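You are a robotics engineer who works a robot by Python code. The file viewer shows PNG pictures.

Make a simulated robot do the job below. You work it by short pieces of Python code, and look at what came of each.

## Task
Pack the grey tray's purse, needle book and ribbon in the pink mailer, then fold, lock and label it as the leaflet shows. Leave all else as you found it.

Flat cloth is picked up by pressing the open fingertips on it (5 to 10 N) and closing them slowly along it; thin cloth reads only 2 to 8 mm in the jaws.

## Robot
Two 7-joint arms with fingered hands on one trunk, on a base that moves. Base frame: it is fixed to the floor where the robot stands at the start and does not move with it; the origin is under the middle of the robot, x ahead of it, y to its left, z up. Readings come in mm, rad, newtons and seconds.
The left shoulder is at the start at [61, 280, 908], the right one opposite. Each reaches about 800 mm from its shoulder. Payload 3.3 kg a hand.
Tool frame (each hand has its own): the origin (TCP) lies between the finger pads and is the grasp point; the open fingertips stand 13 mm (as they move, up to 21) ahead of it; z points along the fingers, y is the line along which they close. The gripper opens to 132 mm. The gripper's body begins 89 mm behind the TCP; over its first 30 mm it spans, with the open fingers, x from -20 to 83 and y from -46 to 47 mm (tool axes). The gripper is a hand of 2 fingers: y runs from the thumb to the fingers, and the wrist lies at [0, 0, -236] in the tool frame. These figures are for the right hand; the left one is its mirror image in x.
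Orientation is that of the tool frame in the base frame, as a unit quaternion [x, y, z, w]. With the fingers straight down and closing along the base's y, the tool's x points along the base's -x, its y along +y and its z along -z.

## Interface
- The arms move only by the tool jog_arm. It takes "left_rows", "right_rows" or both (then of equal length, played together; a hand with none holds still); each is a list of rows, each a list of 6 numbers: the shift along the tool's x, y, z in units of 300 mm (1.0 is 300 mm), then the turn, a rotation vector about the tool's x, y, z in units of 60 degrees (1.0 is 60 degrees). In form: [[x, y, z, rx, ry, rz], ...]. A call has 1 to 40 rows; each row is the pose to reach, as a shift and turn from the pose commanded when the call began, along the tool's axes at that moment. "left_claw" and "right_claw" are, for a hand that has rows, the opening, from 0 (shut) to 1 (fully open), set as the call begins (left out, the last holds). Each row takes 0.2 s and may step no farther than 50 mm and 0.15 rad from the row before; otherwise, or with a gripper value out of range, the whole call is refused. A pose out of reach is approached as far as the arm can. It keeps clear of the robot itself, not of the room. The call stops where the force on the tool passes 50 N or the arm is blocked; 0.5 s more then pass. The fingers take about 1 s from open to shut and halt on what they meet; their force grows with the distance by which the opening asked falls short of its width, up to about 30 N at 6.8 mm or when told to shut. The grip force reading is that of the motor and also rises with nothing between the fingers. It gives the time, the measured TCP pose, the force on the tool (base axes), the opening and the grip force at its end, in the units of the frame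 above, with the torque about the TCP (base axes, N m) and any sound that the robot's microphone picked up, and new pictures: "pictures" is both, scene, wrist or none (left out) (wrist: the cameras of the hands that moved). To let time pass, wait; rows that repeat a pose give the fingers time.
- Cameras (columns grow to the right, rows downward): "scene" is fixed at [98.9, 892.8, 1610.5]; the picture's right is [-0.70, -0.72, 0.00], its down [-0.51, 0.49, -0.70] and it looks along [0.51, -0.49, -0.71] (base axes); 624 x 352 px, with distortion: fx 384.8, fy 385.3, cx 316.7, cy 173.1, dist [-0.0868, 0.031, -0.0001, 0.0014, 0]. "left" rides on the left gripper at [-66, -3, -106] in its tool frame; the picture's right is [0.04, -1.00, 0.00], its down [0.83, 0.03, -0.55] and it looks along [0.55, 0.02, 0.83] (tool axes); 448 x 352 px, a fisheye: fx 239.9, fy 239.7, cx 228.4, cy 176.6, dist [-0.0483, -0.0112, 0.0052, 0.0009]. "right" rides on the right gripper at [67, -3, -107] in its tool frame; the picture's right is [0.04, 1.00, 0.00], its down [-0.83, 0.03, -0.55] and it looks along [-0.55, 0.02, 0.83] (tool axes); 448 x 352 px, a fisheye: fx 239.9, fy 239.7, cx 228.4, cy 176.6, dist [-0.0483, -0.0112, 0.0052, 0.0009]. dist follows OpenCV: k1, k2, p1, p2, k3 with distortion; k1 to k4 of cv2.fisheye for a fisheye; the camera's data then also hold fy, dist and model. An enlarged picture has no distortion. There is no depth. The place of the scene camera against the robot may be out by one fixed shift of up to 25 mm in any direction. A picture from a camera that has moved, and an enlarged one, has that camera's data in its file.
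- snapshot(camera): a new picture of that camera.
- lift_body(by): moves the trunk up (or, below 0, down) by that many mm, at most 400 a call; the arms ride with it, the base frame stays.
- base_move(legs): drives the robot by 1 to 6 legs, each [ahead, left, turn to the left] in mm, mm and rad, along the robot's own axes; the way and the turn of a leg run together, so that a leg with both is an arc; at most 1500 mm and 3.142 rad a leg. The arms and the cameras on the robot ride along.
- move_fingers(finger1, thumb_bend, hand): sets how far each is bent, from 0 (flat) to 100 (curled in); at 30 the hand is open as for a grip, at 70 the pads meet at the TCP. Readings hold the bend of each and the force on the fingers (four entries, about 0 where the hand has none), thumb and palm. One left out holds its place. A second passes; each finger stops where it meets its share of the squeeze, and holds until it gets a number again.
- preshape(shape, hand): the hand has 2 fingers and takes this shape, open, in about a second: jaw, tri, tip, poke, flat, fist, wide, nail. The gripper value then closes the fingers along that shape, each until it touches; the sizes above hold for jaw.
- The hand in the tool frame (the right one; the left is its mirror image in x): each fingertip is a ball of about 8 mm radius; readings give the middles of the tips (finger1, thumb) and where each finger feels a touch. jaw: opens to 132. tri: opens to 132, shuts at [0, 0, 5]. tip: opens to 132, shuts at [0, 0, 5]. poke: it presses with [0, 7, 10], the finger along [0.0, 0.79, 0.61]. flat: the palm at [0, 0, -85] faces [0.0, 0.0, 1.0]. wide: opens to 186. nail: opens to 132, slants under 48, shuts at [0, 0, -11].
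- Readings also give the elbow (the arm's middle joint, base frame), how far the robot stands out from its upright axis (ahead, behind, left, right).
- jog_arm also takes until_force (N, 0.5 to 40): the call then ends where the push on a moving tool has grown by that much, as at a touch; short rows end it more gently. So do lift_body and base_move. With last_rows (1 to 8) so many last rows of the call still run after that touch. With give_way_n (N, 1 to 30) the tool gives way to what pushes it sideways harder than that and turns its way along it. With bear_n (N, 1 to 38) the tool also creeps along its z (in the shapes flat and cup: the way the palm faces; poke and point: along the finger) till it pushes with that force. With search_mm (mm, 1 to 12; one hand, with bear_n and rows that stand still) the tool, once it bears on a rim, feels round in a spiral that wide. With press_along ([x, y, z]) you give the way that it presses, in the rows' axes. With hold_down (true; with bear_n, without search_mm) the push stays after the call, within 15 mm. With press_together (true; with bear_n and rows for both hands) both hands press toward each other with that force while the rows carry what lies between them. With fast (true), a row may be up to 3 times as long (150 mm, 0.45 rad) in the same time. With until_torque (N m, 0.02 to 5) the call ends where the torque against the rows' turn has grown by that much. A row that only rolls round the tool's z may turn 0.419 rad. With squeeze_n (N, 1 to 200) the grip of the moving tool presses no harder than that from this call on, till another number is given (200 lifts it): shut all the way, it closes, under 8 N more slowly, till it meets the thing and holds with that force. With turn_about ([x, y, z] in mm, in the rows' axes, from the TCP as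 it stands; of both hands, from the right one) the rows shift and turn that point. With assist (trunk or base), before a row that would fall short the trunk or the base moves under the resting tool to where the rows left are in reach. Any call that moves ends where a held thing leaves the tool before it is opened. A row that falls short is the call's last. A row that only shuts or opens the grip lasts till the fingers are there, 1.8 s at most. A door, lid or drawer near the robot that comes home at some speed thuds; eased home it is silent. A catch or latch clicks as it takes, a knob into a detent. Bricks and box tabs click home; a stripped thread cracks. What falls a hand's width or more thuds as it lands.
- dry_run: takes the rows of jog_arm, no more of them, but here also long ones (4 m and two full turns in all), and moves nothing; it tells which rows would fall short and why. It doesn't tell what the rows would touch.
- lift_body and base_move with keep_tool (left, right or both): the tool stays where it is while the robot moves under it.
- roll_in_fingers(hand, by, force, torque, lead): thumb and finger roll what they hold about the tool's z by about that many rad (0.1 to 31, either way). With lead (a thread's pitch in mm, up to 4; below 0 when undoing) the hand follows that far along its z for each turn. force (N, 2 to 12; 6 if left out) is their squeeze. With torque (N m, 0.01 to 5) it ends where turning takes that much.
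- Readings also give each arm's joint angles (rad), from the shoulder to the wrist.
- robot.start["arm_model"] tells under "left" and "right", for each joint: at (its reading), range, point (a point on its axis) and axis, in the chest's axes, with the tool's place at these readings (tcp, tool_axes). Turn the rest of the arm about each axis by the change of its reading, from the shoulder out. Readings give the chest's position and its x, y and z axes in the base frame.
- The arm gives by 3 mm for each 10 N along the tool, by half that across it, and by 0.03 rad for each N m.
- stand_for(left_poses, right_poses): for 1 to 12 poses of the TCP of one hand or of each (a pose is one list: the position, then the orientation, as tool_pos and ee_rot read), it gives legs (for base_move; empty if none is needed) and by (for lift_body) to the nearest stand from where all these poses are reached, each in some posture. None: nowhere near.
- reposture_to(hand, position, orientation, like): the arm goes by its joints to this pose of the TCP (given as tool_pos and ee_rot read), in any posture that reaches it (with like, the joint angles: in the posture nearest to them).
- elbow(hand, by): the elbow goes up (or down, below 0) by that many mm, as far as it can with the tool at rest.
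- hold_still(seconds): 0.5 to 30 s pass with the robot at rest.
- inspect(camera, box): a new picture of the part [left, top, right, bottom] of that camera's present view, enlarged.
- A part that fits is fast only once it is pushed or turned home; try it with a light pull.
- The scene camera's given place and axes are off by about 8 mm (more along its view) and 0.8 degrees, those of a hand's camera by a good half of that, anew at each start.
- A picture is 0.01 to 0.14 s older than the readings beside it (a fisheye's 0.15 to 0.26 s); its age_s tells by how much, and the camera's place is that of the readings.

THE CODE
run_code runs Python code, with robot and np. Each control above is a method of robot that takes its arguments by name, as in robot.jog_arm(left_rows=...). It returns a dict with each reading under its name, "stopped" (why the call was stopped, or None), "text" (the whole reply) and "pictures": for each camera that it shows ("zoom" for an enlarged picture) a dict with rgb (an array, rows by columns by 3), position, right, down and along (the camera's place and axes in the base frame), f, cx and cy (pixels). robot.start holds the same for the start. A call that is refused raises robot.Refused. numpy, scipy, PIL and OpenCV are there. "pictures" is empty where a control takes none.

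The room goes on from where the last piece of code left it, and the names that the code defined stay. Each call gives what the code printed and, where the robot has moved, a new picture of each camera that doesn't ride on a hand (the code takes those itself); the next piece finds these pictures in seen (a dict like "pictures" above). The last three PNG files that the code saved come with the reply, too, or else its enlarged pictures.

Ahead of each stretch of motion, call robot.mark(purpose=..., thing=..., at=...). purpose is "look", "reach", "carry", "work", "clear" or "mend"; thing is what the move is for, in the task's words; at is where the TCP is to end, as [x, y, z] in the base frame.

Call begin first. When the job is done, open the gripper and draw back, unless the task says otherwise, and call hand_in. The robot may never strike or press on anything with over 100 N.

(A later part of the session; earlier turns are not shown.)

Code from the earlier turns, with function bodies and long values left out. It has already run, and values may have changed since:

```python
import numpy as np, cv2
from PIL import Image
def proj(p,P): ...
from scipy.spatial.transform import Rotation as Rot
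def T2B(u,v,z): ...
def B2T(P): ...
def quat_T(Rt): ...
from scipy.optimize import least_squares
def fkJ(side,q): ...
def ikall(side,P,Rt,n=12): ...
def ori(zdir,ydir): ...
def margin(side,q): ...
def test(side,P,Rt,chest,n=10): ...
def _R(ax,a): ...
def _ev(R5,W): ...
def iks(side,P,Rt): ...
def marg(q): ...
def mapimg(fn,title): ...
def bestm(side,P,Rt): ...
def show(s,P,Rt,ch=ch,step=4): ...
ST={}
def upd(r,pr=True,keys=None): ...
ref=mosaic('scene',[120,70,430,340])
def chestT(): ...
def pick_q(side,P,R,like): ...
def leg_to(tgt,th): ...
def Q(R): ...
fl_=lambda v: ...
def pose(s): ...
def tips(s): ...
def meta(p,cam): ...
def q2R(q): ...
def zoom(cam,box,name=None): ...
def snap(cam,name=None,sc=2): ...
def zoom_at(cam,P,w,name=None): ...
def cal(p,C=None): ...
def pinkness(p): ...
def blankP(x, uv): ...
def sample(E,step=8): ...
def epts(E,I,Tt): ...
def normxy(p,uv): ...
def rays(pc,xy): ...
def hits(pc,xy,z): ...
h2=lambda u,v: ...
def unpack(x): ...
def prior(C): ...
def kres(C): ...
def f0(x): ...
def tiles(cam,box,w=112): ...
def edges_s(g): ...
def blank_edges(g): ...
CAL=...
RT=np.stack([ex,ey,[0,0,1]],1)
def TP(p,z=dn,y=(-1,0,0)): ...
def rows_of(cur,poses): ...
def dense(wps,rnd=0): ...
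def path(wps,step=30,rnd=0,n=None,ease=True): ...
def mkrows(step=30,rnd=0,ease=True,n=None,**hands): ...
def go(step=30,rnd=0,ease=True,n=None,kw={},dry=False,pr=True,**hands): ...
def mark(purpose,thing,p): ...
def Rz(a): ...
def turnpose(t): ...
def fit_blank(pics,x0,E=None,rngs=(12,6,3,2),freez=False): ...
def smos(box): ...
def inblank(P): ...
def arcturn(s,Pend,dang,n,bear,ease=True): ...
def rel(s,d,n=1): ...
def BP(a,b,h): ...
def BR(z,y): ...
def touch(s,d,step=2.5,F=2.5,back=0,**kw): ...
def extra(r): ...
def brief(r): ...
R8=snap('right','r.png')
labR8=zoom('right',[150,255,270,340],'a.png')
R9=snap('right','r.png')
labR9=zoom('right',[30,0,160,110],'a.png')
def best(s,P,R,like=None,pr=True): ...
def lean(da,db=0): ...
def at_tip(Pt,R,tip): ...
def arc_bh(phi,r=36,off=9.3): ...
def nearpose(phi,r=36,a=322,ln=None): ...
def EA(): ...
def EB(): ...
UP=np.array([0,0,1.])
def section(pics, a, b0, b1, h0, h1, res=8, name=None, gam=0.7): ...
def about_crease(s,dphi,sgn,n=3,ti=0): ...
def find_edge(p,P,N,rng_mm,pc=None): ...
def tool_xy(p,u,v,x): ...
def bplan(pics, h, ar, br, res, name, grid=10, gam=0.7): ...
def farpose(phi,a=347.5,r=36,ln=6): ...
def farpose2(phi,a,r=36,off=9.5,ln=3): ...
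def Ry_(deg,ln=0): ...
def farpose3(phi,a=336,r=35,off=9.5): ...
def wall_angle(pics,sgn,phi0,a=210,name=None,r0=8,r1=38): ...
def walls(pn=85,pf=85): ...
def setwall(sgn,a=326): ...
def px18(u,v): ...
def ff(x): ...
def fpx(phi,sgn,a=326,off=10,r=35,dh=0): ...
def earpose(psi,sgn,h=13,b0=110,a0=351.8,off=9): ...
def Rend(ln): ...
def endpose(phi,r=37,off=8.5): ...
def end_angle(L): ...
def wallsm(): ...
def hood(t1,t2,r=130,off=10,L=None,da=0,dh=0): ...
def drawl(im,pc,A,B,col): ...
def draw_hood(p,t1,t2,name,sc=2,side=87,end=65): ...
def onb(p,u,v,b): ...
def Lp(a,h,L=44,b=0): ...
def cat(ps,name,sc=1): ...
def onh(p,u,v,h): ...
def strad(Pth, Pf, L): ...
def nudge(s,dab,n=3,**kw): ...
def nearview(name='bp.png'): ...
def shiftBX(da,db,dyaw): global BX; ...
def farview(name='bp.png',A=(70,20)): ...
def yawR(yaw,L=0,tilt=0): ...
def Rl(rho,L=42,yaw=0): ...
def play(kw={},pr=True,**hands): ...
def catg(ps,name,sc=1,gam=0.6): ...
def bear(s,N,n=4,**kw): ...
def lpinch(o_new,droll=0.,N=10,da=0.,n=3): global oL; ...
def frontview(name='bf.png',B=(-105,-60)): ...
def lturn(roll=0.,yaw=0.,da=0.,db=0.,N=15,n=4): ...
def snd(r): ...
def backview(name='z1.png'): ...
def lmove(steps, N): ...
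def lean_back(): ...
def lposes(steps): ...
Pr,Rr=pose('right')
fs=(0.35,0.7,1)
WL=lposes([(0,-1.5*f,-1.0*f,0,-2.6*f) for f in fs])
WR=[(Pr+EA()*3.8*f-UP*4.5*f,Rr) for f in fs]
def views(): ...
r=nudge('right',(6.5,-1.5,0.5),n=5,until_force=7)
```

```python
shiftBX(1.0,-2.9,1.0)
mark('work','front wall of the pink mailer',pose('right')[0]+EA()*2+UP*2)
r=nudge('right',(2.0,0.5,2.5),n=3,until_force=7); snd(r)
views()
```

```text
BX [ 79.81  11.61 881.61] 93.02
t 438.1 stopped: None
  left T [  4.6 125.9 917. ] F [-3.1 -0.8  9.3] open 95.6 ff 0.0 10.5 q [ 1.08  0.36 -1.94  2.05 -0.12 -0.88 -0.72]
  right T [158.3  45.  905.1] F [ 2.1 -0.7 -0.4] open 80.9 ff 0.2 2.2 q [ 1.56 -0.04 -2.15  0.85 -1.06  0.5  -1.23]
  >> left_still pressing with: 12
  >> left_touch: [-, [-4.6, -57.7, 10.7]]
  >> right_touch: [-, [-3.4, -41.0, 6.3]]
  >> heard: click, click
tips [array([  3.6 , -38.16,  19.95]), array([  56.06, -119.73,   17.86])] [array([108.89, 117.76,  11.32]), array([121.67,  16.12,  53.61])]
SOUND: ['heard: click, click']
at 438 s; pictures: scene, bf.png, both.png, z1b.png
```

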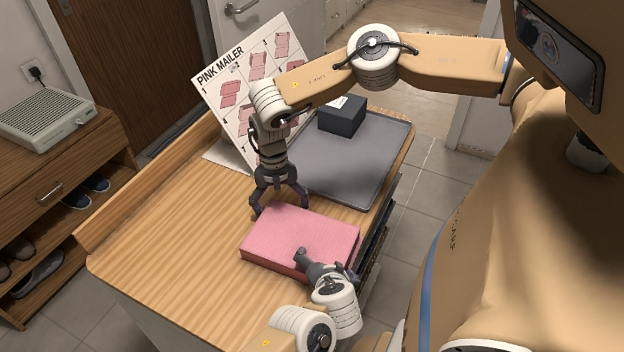

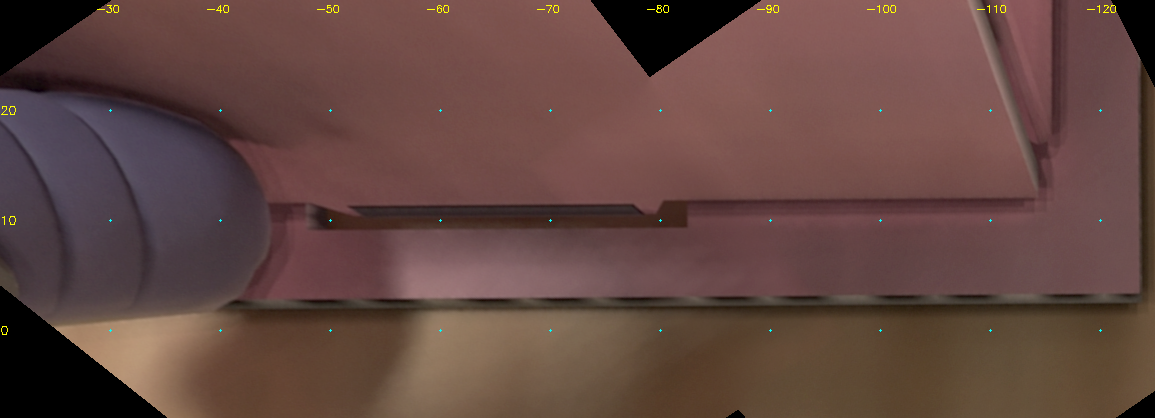

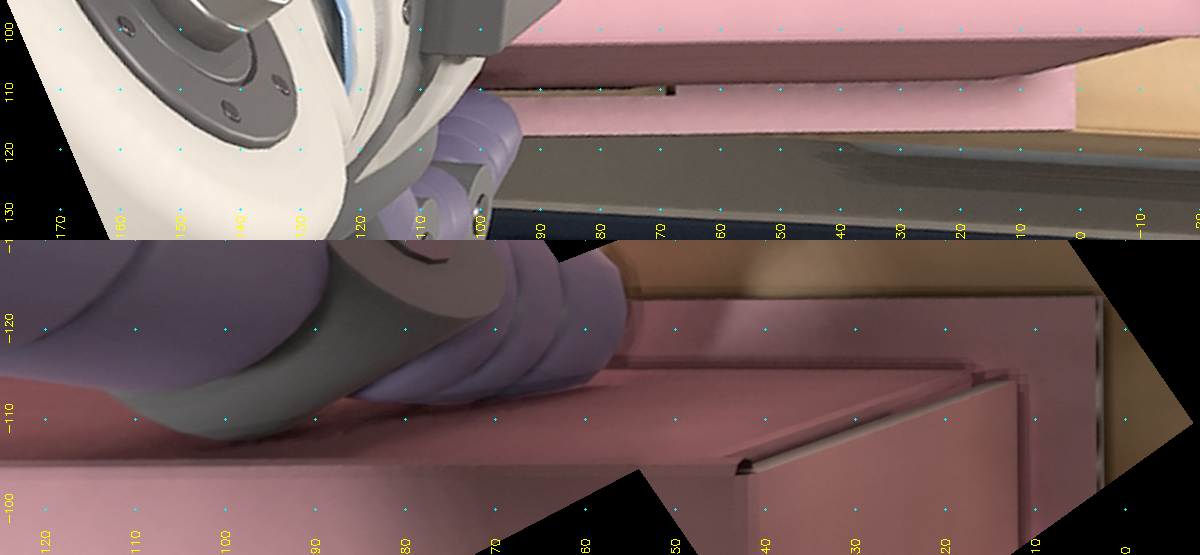

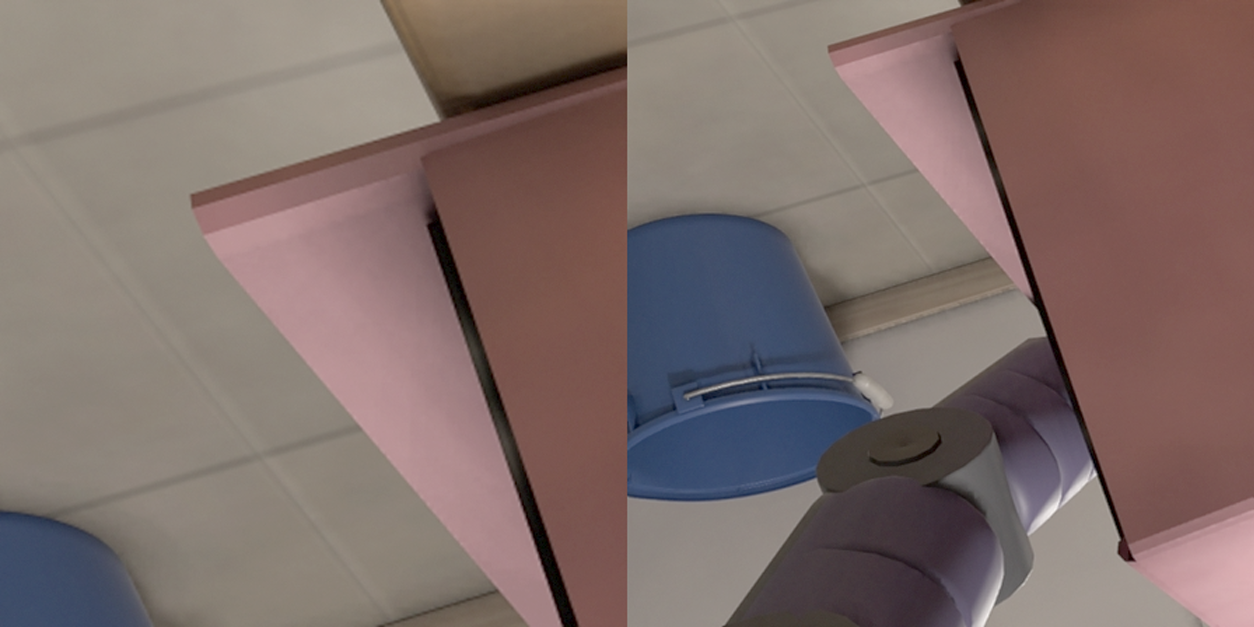

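```python
for n in ('labR8','labR9','R8','R9','ref'):
    o=globals().get(n); print(n,type(o), (len(o) if isinstance(o,list) else (o['rgb'].shape if isinstance(o,dict) else None)))
zL=zoom('scene',[300,75,385,150],'zL.png')
def lst(o): return o if isinstance(o,list) else [o]
catg(lst(labR8)[:2],'l8.png',2,1.0); catg(lst(labR9)[:2],'l9.png',2,1.0)
for p in lst(labR8)+lst(labR9)+[zL]: print(B2T(cal(p)['position']))
```

```text
labR8 <class 'dict'> (448, 448, 3)
labR9 <class 'dict'> (448, 448, 3)
R8 <class 'dict'> (352, 448, 3)
R9 <class 'dict'> (352, 448, 3)
ref <class 'list'> 24
[  12.37 -324.37 1057.44]
[ 180.11 -306.23 1061.64]
[-173.35  512.17 1616.87]
at 438 s; pictures: zL.png, l8.png, l9.png
```

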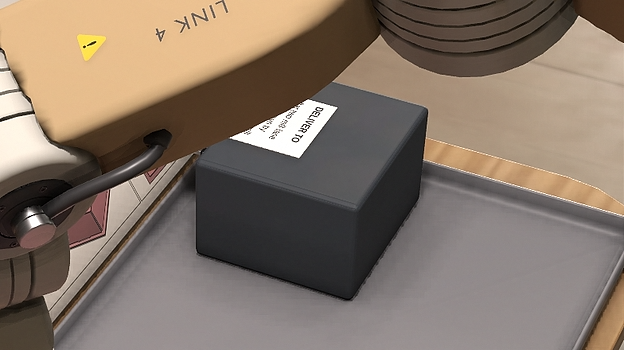

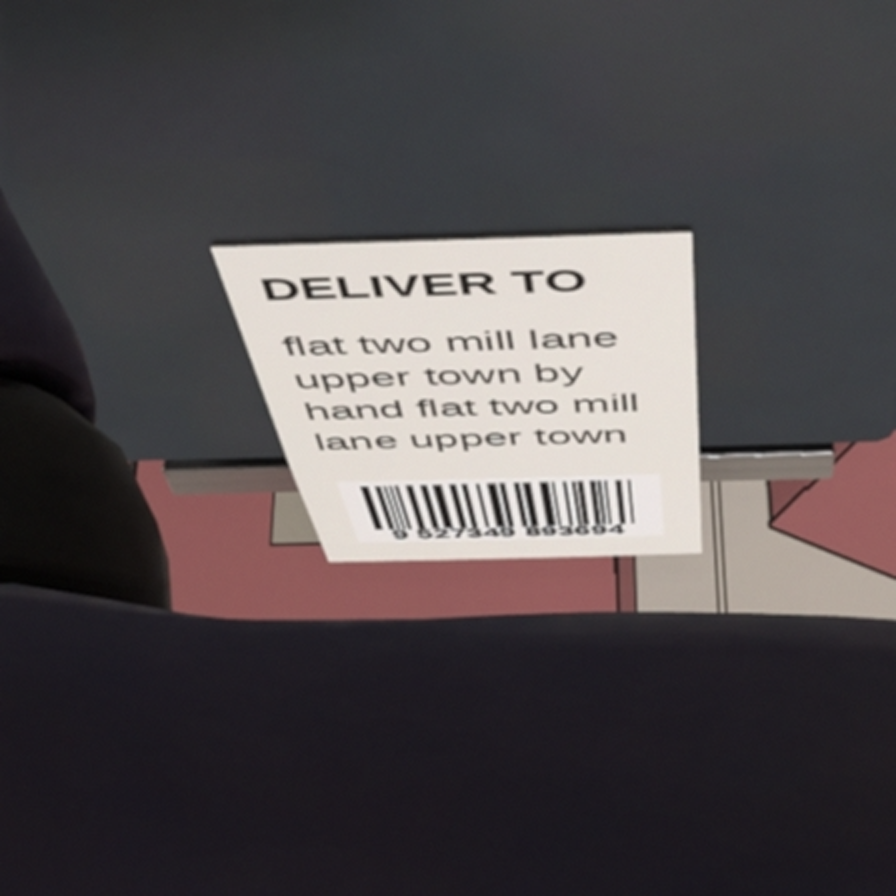

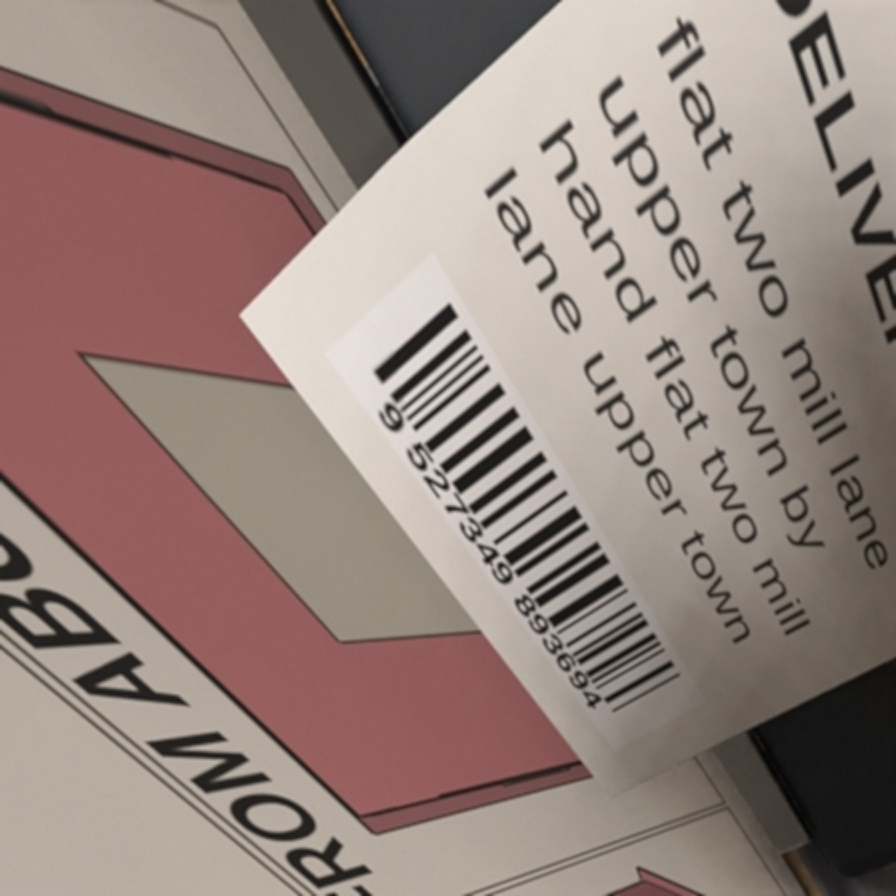

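```python
def tri2(*obs):
    A=np.zeros((3,3));b=np.zeros(3);rs=[]
    for p,u,v in obs:
        pc=cal(p); d=rays(pc,normxy(p,(u,v)))[0]; o=pc['position']; M=np.eye(3)-np.outer(d,d);A+=M;b+=M@o;rs.append((o,d))
    X=np.linalg.solve(A,b); return B2T(X).round(1),[round(float(np.linalg.norm(np.cross(X-o,d))),1) for o,d in rs]
h2=lambda u,v:((u+.5)/2-.5,(v+.5)/2-.5)
print('BL',tri2((labR8,*h2(328,562)),(labR9,*h2(240,316))))
print('BR',tri2((labR8,*h2(702,552)),(labR9,*h2(612,797))))
print('TL',tri2((labR8,*h2(211,245)),(zL,338,107)))
print('TR',tri2((labR8,*h2(692,232)),(zL,299,158)))
print('plate',tri2((labR8,*h2(833,477)),(labR9,*h2(808,845))),tri2((labR8,*h2(833,450)),(labR9,*h2(785,853))))
best_=None
for p in ref:
    uv=proj(cal(p),np.array([T2B(235,-360,953)]))[0]; H,W=p['rgb'].shape[:2]
    if 0<uv[0]<W and 0<uv[1]<H: print(uv,H,W); best_=(best_ or [])+[p]
catg(best_[:2],'ref.png',1,1.0)
catg([R8,R9],'R89.png',1.5,1.0)
```

```text
BL (array([ 263.1, -382. ,  957.5]), [0.5, 0.5])
BR (array([ 263. , -322. ,  957.2]), [0.6, 0.6])
TL (array([ 174.1, -382.4,  958.3]), [1.0, 1.0])
TR (array([ 174.1, -321.9,  958.4]), [0.9, 0.9])
plate (array([ 230.6, -302.3,  960.8]), [0.1, 0.1]) (array([ 240.1, -301.5,  952.9]), [0.7, 0.7])
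[227.43 177.85] 350 624
at 438 s; pictures: ref.png, R89.png
```

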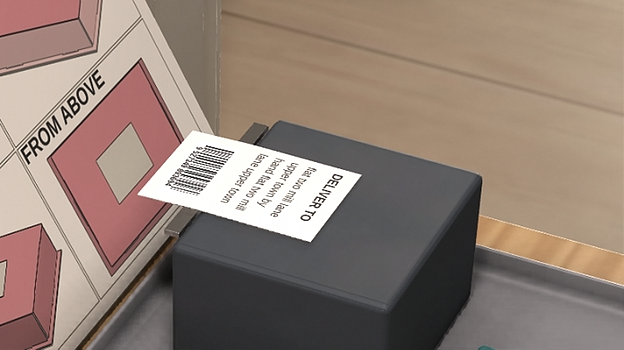

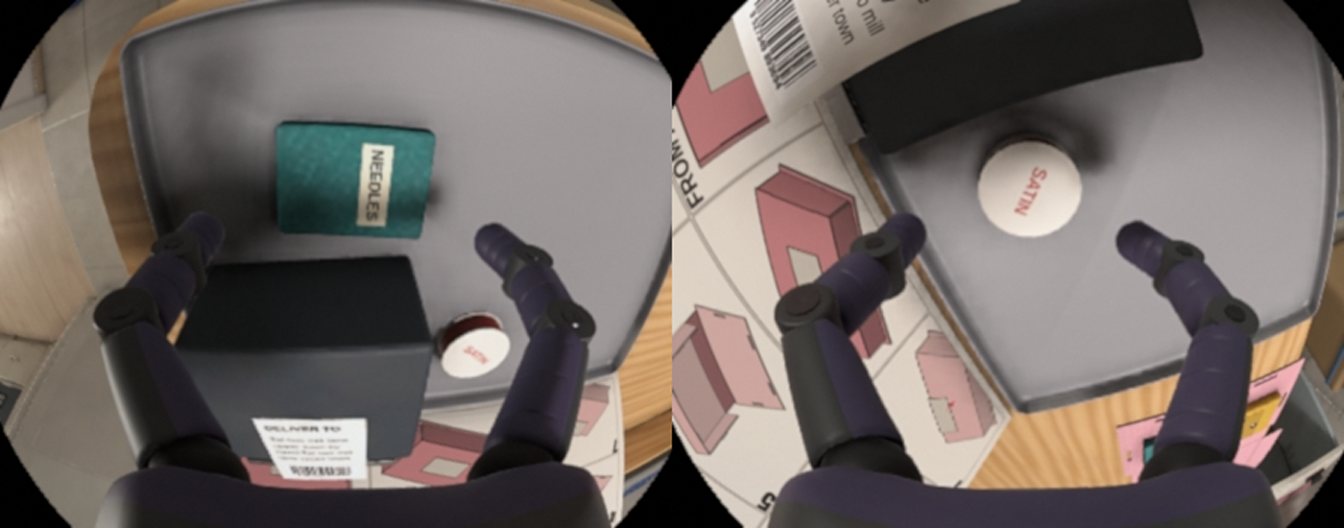

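```python
shiftBX(1.0,-1.9,0.4)
def TRot(z,y): return RT@ori(z,y)
def Rlab(L,yaw=0): 
    c,s=np.cos(np.radians(yaw)),np.sin(np.radians(yaw)); t=np.tan(np.radians(L))
    return TRot((t*c,t*s,-1),(-s,c,0))
tipE=np.array([0,-0.5,6.])
print(B2T(BP(85.4,0,45)))
for L in (10,15,20,25,30):
    w=at_tip(T2B(254,-352,957),Rlab(L),tipE); print(L); best('right',*w)
    w=at_tip(BP(85.4,-35,56),Rlab(L,3.4),tipE); best('right',*w)
wh=at_tip(T2B(250,-352,1000),Rlab(20),tipE)
P,R=pose('right')
W=[(P-EA()*7-EB()*7+UP*6,R),(P-EA()*14-EB()*8+UP*60,R)]
Rm=Rot.from_matrix(np.stack([R,wh[1]])); from scipy.spatial.transform import Slerp
sl=Slerp([0,1],Rm)
W+=[(T2B(170,-110,1030),sl(0.45).as_matrix()),(T2B(215,-300,1035),sl(0.92).as_matrix()),wh]
Pl,Rl_=pose('left')
WLf=[(Pl+UP*14+EB()*3,Rl_),Lp(150,95,42,b=62),Lp(165,95,42,b=45)]
go(right=W,left=WLf,step=35,rnd=30,dry=True)
```

```text
BX [ 81.66  12.71 881.61] 93.42
[ 76.56  97.96 926.61]
10
right none in family; others 0
right [110. 100. 944.] [ 1.7  -0.01 -2.01  1.5  -1.11 -0.02  1.44] 0.36 elbow [   6.  -80. 1325.]
15
right none in family; others 25
right [110. 100. 943.] [ 1.76 -0.03 -2.1   1.62 -1.03 -0.11  1.56] 0.37 elbow [   5.  -77. 1338.]
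20
right [ 252. -352.  963.] [ 1.55  0.63 -2.04  0.5  -0.92  0.42  0.06] 0.47 elbow [ -39. -260. 1282.]
right [109. 100. 943.] [ 1.73 -0.02 -2.07  1.7  -1.07 -0.26  1.62] 0.38 elbow [   6.  -80. 1331.]
25
right [ 251. -352.  962.] [ 1.56  0.81 -1.93  0.82 -0.84  0.21  0.12] 0.63 elbow [ -70. -301. 1287.]
right [109. 100. 943.] [ 1.69 -0.01 -2.05  1.76 -1.13 -0.42  1.68] 0.34 elbow [   7.  -81. 1320.]
30
right [ 251. -352.  962.] [ 1.51  0.93 -1.82  1.   -0.76  0.08  0.12] 0.71 elbow [ -95. -325. 1280.]
right [108. 100. 943.] [ 1.72 -0.07 -2.13  1.83 -1.1  -0.51  1.8 ] 0.33 elbow [   5.  -67. 1327.]
DRY: every row is in reach
left fingertips at the last pose, as now bent (base frame): [[360.0, 599.0, 972.0], [462.0, 643.0, 971.0]]
right fingertips at the last pose, as now bent (base frame): [[782.0, 247.0, 1003.0], [814.0, 156.0, 1002.0]]
at 438 s; pictures: scene
```

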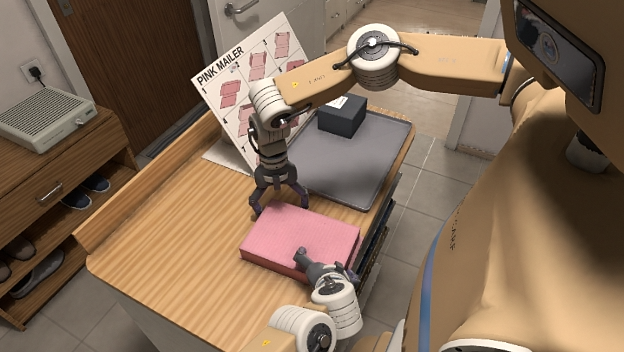

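```python
wh=at_tip(T2B(244,-352,1000),Rlab(22),tipE)
P,R=pose('right')
sl=Slerp([0,1],Rot.from_matrix(np.stack([R,wh[1]])))
W=[(P-EA()*7-EB()*7+UP*6,R),(P-EA()*14-EB()*8+UP*60,R),(T2B(170,-110,1030),sl(0.45).as_matrix()),(T2B(215,-300,1035),sl(0.92).as_matrix()),wh]
Pl,Rl_=pose('left')
WLf=[(Pl+UP*22+EB()*4,Rl_),Lp(150,90,42,b=76),Lp(175,100,42,b=55)]
NR=len(mkrows(35,30,True,None,right=W)['right_rows'])
pl=path([pose('left')]+WLf,35,15,10,True); pl=pl+[pl[-1]]*(NR-len(pl))
pr=path([pose('right')]+W,35,30,NR,True); print(NR)
mark('reach','label',wh)
r=play(left=pl,right=pr,kw=dict(right_claw=84/186,squeeze_n=5)); snd(r)
pA=snap('right','R.png')
uv=proj(cal(pA),np.array([T2B(225,-352,957.5)]))[0]; zA=zoom('right',[uv[0]-85,uv[1]-85,uv[0]+85,uv[1]+85]); catg([zA],'zA.png',2,1.0)
zS=zoom('scene',[235,185,375,305]); catg([zS],'zS.png',2,1.0)
```

```text
21
t 443.5 stopped: None
  left T [ 15.9 188.6 980. ] F [ 0.3 -0.   0.1] open 93.8 ff 0.0 0.0 q [ 1.38  0.59 -1.73  2.08 -0.67 -0.19 -0.18]
  right T [ 243.6 -350.7 1008.8] F [ 0.2 -0.1  0.6] open 84.3 ff 0.0 0.1 q [ 1.62  0.82 -1.72  0.81 -1.12  0.1  -0.  ]
tips R [array([-323.41, -144.58,  122.16]), array([-423.28, -139.45,  122.86])] L [array([175.22, 110.93,  94.45]), array([176.41,   2.02,  94.63])]
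SOUND: []
Traceback (most recent call last):
  File "code166", line 14, in <module>
    uv=proj(cal(pA),np.array([T2B(225,-352,957.5)]))[0]; zA=zoom('right',[uv[0]-85,uv[1]-85,uv[0]+85,uv[1]+85]); catg([zA],'zA.png',2,1.0)
                                                            ~~~~^^^^^^^^^^^^^^^^^^^^^^^^^^^^^^^^^^^^^^^^^^^^^^^
  File "code20", line 13, in zoom
    def zoom(cam,box,name=None): return meta(_zoom(cam,[int(b) for b in box],name),cam)
                                             ~~~~~^^^^^^^^^^^^^^^^^^^^^^^^^^^^^^^^
  File "code2", line 3, in zoom
    r=robot.inspect(camera=cam,box=box)
Refused: -2 is not a number from 0 to 352
at 444 s; pictures: scene, R.png
```

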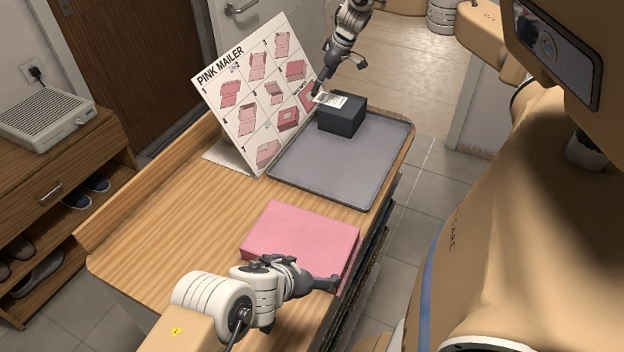

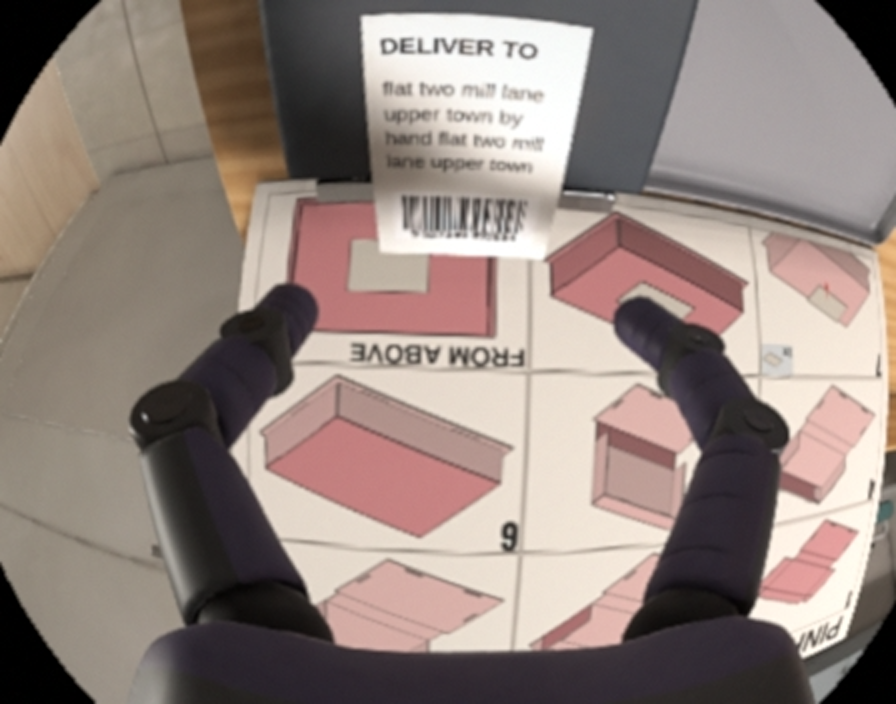

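```python
def zc(cam,u,v,w):
    W_,H_=(624,352) if cam=='scene' else (448,352)
    return zoom(cam,[max(0,u-w),max(0,v-w),min(W_,u+w),min(H_,v+w)])
zA=zoom('right',[165,0,310,140]); catg([zA],'zA.png',2,1.0)
z1=zoom('right',[130,85,280,195]); z2=zoom('right',[365,100,445,200]); z3=zoom('right',[265,95,385,195])
im=np.hstack([np.rot90(z['rgb'],2) for z in (z2,z3,z1)]); Image.fromarray(im).save('leaf.png')
zS=zoom('scene',[235,185,375,305]); catg([zS],'zS.png',2,1.0)
```

```text
at 444 s; pictures: zA.png, leaf.png, zS.png
```

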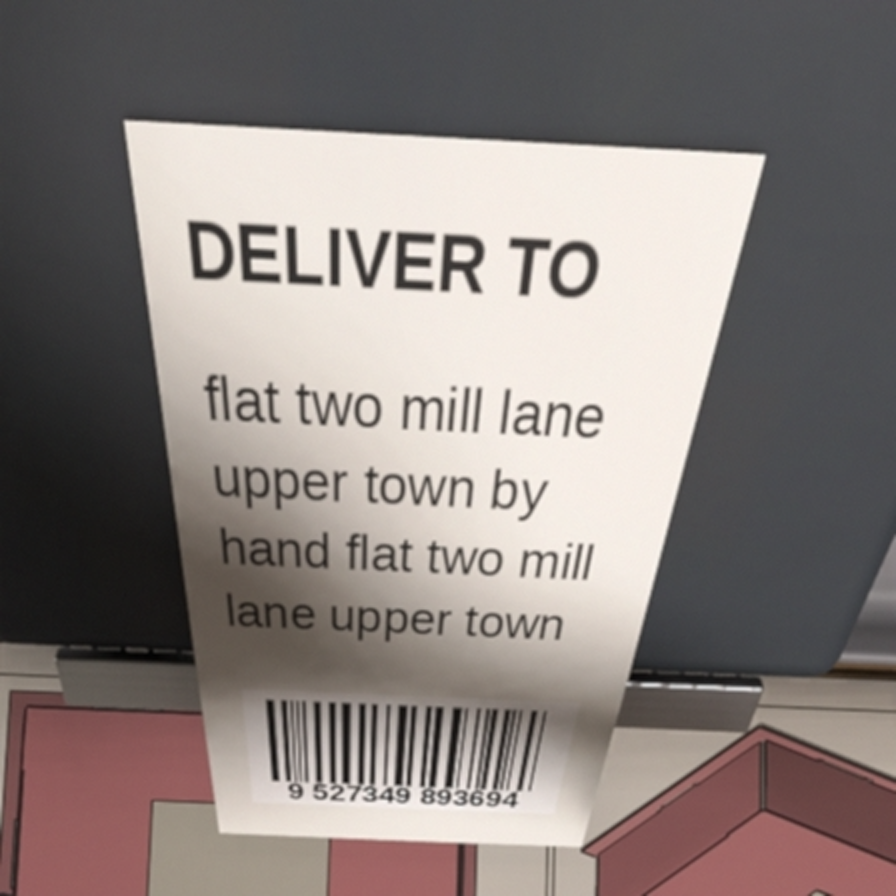

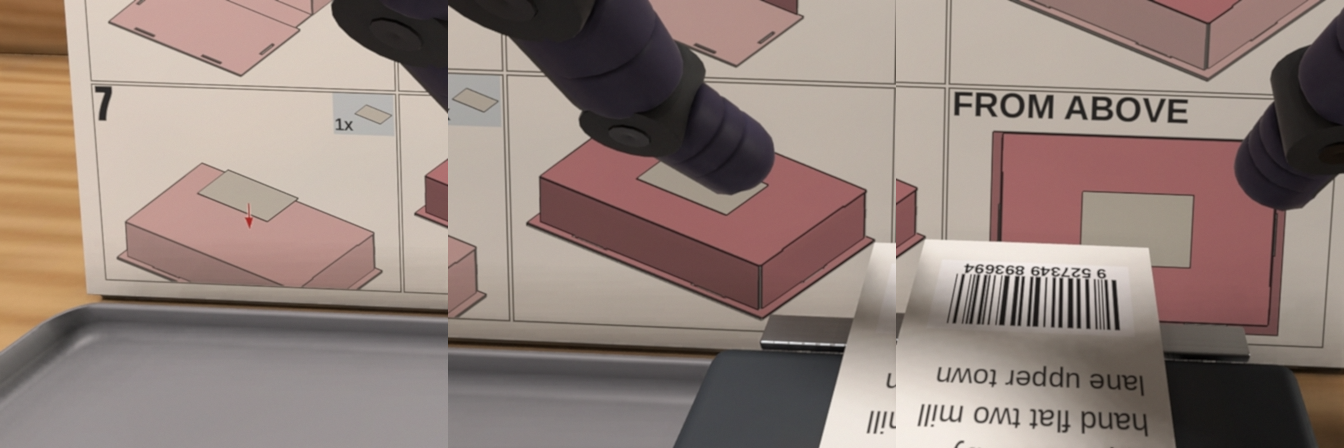

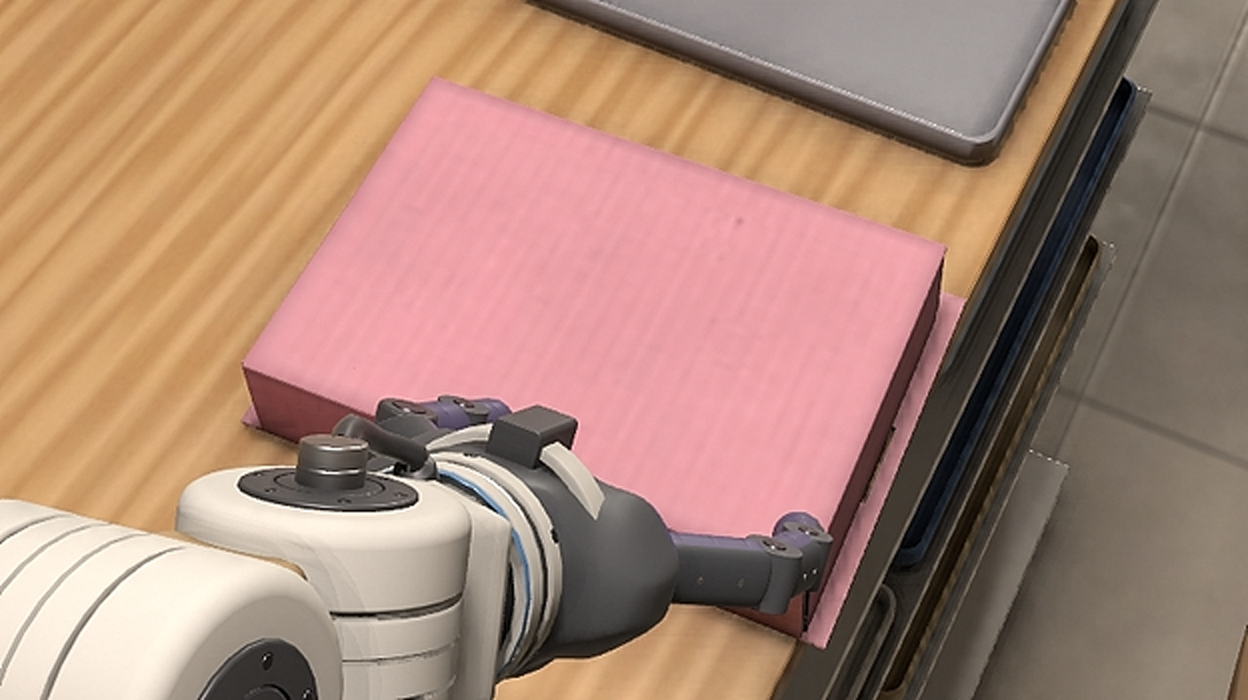

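```python
def pnp(p,uv,LW=(90,60),x0=None,use=(0,1,2,3)):
    # corners TL,TR,BR,BL ; label axes: x from top (text head) to barcode end, y from left to right
    L,W_=LW; obj=np.array([[-L/2,-W_/2,0],[-L/2,W_/2,0],[L/2,W_/2,0],[L/2,-W_/2,0]])[list(use)]
    pc=cal(p); d=rays(pc,normxy(p,uv)); o=pc['position']
    def f(x):
        X=obj@(RT@Rot.from_rotvec(x[3:]).as_matrix()).T+T2B(*x[:3])-o
        return np.cross(X,d).ravel()
    s=least_squares(f,np.r_[219,-352,957,0,0,0] if x0 is None else x0)
    print('centre',s.x[:3].round(1),'rot deg',np.degrees(s.x[3:]).round(1),'res',np.abs(s.fun).max().round(2)); return s.x
cA=[h2(123,120),h2(767,154),h2(583,846),h2(220,832)]
xA=pnp(zA,cA)
for nm,c8,c in zip('TL TR BR BL'.split(),[(211,245),(692,232),(702,552),(328,562)],cA): print(nm,tri2((labR8,*h2(*c8)),(zA,*c)))
x8=pnp(labR8,[h2(211,245),h2(692,232),h2(702,552),h2(328,562)])
print([B2T(t).round(1) for t in tips('right')], ST['right_fingertips'])
for nm,(u,v),h in (('FF',(435,78),45.5),('NF',(946,247),45.5),('FB',(243,364),45.5),('base NF',(965,298),0),('base NB',(824,648),0),('base FB',(243,421),0)): print(nm,onh(zS,*h2(u,v),h))
```

```text
centre [ 219.6 -350.4  958.3] rot deg [0.1 1.  0.1] res 0.05
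TL (array([ 175.1, -381.6,  956.7]), [0.7, 0.7])
TR (array([ 174.8, -320.8,  957.3]), [0.8, 0.8])
BR (array([ 265. , -320.7,  956.6]), [0.8, 0.8])
BL (array([ 265.4, -381.3,  956.4]), [0.8, 0.8])
centre [ 217.6 -351.5  957.8] rot deg [-0.   0.6 -0. ] res 0.1
[array([ 245.3, -301.5, 1003.8]), array([ 246.1, -401.5, 1004.5])] [[0.1, 49.2, 5.2], [-0.4, -50.8, 5.0]]
FF [  12.67 -109.89   45.5 ]
NF [ 12.45 110.33  45.5 ]
FB [ 162.45 -110.37   45.5 ]
base NF [  0.24 117.77   0.  ]
base NB [161.34 118.59   0.  ]
base FB [ 161.44 -119.04    0.  ]
at 444 s; pictures: none, as the robot has not moved
```

```python
def tipviews(name='tv.png',yt=None,w=26,sc=1.4):
    p=snap('right'); P,R=pose('right'); o=ST['right_opening']; out=[]; Z=[]
    for t in ([0,o/2+7.7,5],[0,-o/2-8.3,5])[::-1]:
        X=P+R@np.array(t); uv=proj(cal(p),X[None])[0]; z=zc('right',uv[0],uv[1],w); Z.append(z); pc=cal(z)
        im=cv2.resize((255*(z['rgb']/255.)**0.6).astype('uint8'),None,fx=sc,fy=sc,interpolation=cv2.INTER_CUBIC)
        c=proj(pc,X[None])[0]; rr=8*pc['f']/np.linalg.norm(X-pc['position'])
        cv2.circle(im,(int((c[0]+.5)*sc),int((c[1]+.5)*sc)),int(rr*sc),(0,255,0),1); cv2.circle(im,(int((c[0]+.5)*sc),int((c[1]+.5)*sc)),2,(0,255,0),-1)
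        out.append(im); print(rr*sc/8,'px/mm')
    Image.fromarray(np.hstack(out)).save(name); return Z
Z=tipviews(); print(CAL)
```

```text
17.035612366609367 px/mm
16.685735975570104 px/mm
{'scene': array([  7.92, -20.36,  11.25,  -0.01,  -0.01,   0.  ]), 'left': array([ -1.43,  -0.24, -10.6 ,  -0.01,   0.  ,  -0.01]), 'right': array([-3.16,  1.23, -0.66, -0.  , -0.  ,  0.  ])}
at 444 s; pictures: tv.png
```

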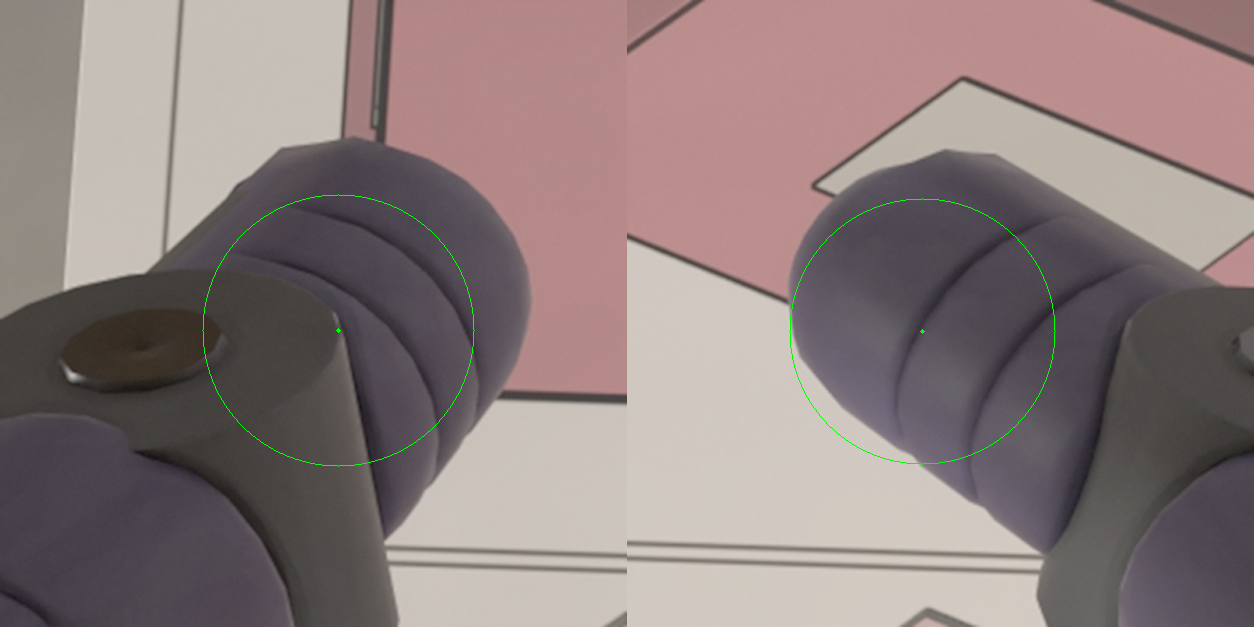

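```python
tipE=np.array([1.8,1.6,6.2])
wg=at_tip(T2B(255,-350.4,956.3),Rlab(22),tipE)
mark('reach','label',wg)
r=go(right=[wg],step=14,kw=dict(right_claw=72/186))
print([B2T(t).round(1) for t in tips('right')])
pB=snap('right','R.png'); Z=tipviews(w=30)
uv=proj(cal(pB),np.array([T2B(215,-350.4,957.5)]))[0]; zB=zc('right',uv[0],uv[1],110); catg([zB],'zB.png',2,1.0)
```

```text
t 445.0 stopped: None
  left T [ 15.7 188.4 980. ] F [-0.2 -0.   0.2] open 93.8 ff 0.1 0.0 q [ 1.38  0.59 -1.73  2.08 -0.67 -0.19 -0.18]
  right T [ 254.1 -351.7  960.8] F [ 0.5 -0.5  0.8] open 71.0 ff 0.0 0.0 q [ 1.5   0.72 -1.75  0.61 -1.    0.19 -0.05]
[array([ 255.8, -308.6,  956.4]), array([ 255.4, -395.5,  955.4])]
16.1448475923338 px/mm
15.179086007251804 px/mm
at 445 s; pictures: scene, R.png, tv.png, zB.png
```

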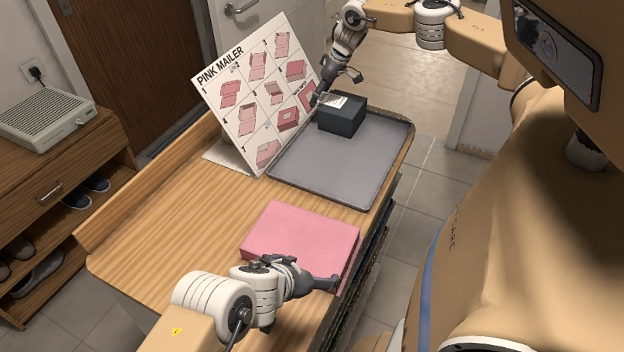

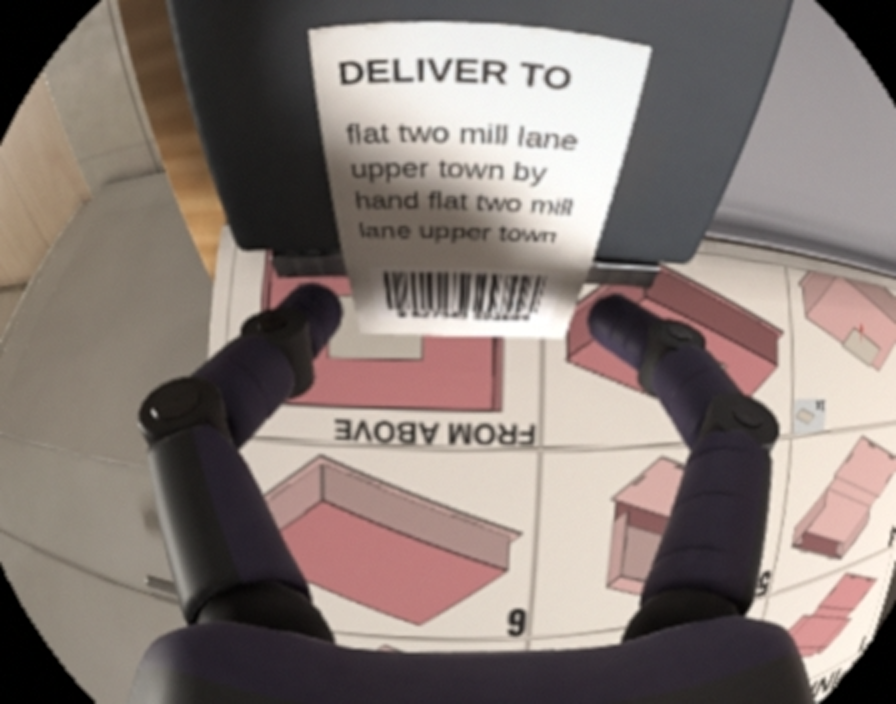

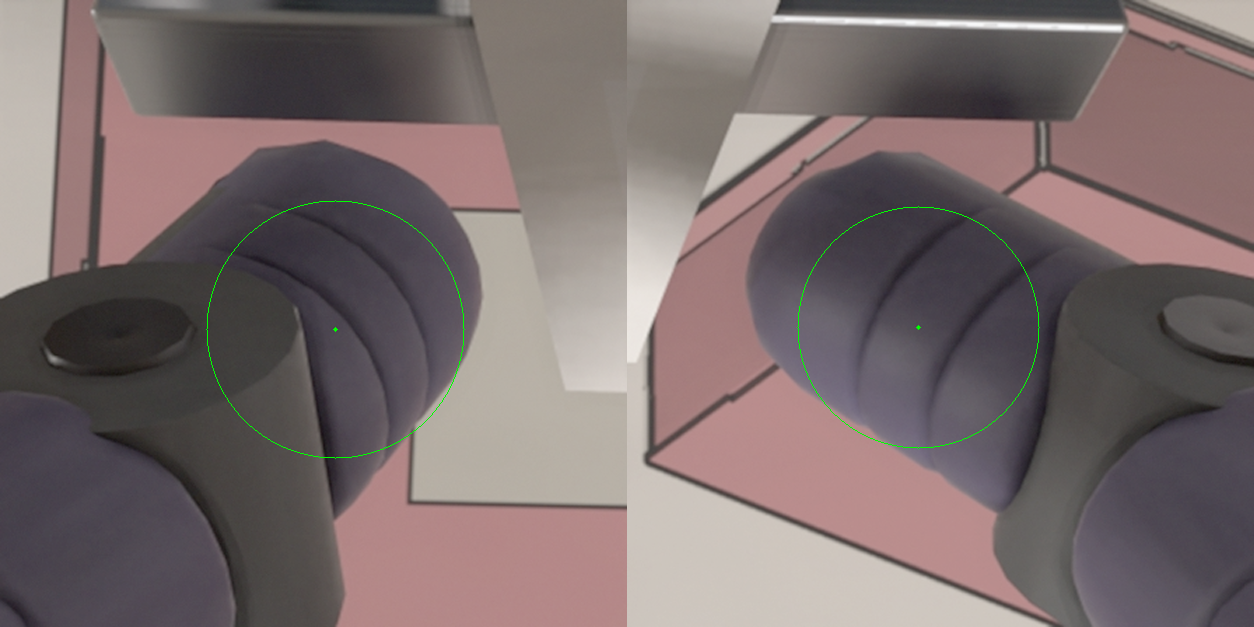

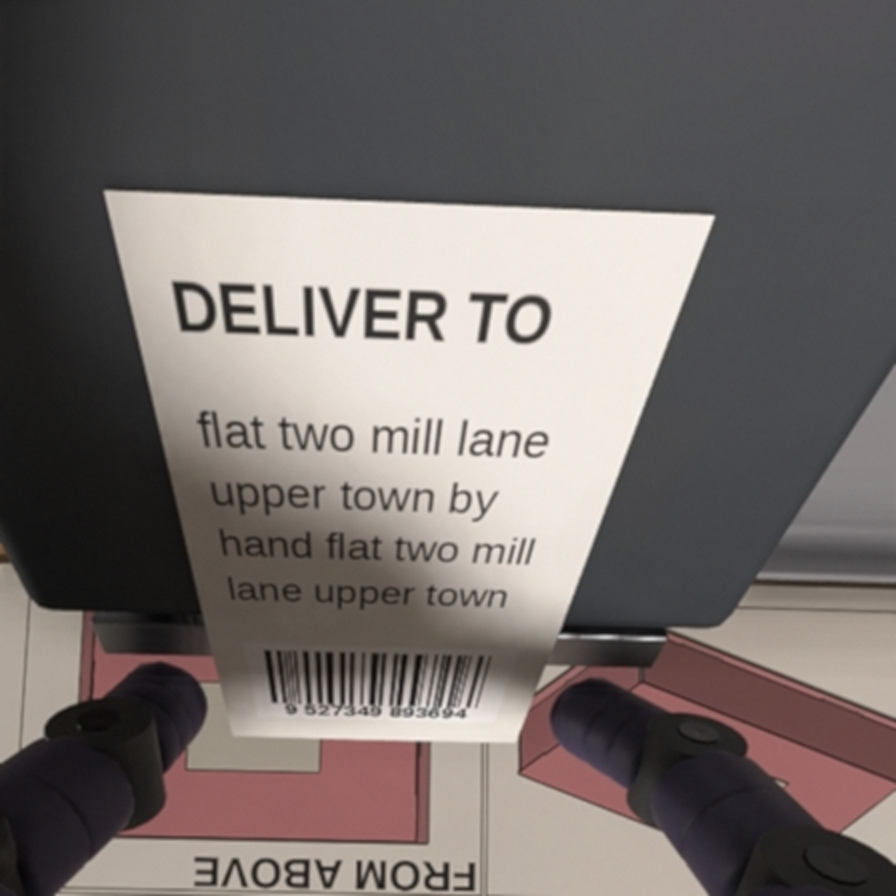

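```python
xB=pnp(zB,[h2(103,189),h2(715,213),h2(518,743),h2(232,737)])
P,R=pose('right'); pc=cal(zB)
for (u,v),s in (((207,703),-1),((552,712),1)):
    d=rays(pc,normxy(zB,h2(u,v)))[0]; o=pc['position']; dt=R.T@d; ot=R.T@(o-P)
    for x in (0,1.2):
        t=(x-ot[0])/dt[0]; X=ot+t*dt; print(s,'x',x,X.round(1),B2T(P+R@X).round(1))
    X=hits(pc,normxy(zB,h2(u,v)),xB[2]-0.6)[0]; print('  on label plane',(R.T@(X-P)).round(1),B2T(X).round(1))
```

```text
centre [ 219.9 -353.6  953.8] rot deg [-0.1  0.5  0.2] res 0.25
-1 x 0 [  0.  -36.7  11.6] [ 258.3 -388.4  949.8]
-1 x 1.2 [  1.2 -36.2   9.4] [ 256.3 -387.9  951.4]
  on label plane [  2.6 -35.5   6.9] [ 254.1 -387.2  953.2]
1 x 0 [ 0.  34.8 12.6] [ 258.9 -316.9  949.4]
1 x 1.2 [ 1.2 34.  10.4] [ 257.  -317.6  951. ]
  on label plane [ 2.9 33.   7.2] [ 254.2 -318.7  953.2]
at 445 s; pictures: none, as the robot has not moved
```

```python
mark('reach','label',pose('right')[0])
r=upd(robot.jog_arm(right_rows=[[0.]*6]*3,right_claw=55/186,squeeze_n=5)); extra(r); snd(r)
print(ST['right_gripper_force'],ST['right_fingertips'])
pB=snap('right'); uv=proj(cal(pB),np.array([T2B(215,-352,955)]))[0]; zB=zc('right',uv[0],uv[1],110); catg([zB],'zB.png',2,1.0)
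zL=zoom('scene',[300,75,385,130],'zL.png')
```

```text
t 446.4 stopped: None
  left T [ 15.8 188.4 980. ] F [ 0.   0.3 -0.1] open 93.8 ff 0.1 0.1 q [ 1.38  0.59 -1.73  2.08 -0.67 -0.19 -0.18]
  right T [ 254.9 -351.2  960.2] F [-0.1 -0.1  0.1] open 55.4 ff 0.1 0.2 q [ 1.5   0.72 -1.75  0.61 -1.    0.19 -0.05]
  >> left_mean force: [0.02, -0.21, 0.0]
  >> right_mean force: [0.23, -0.36, 0.02]
  >> right_touch: [-, [-0.4, -30.7, -0.7]]
SOUND: []
0.1 [[0.1, 36.0, 4.4], [-0.3, -36.3, 5.1]]
at 446 s; pictures: scene, zB.png, zL.png
```

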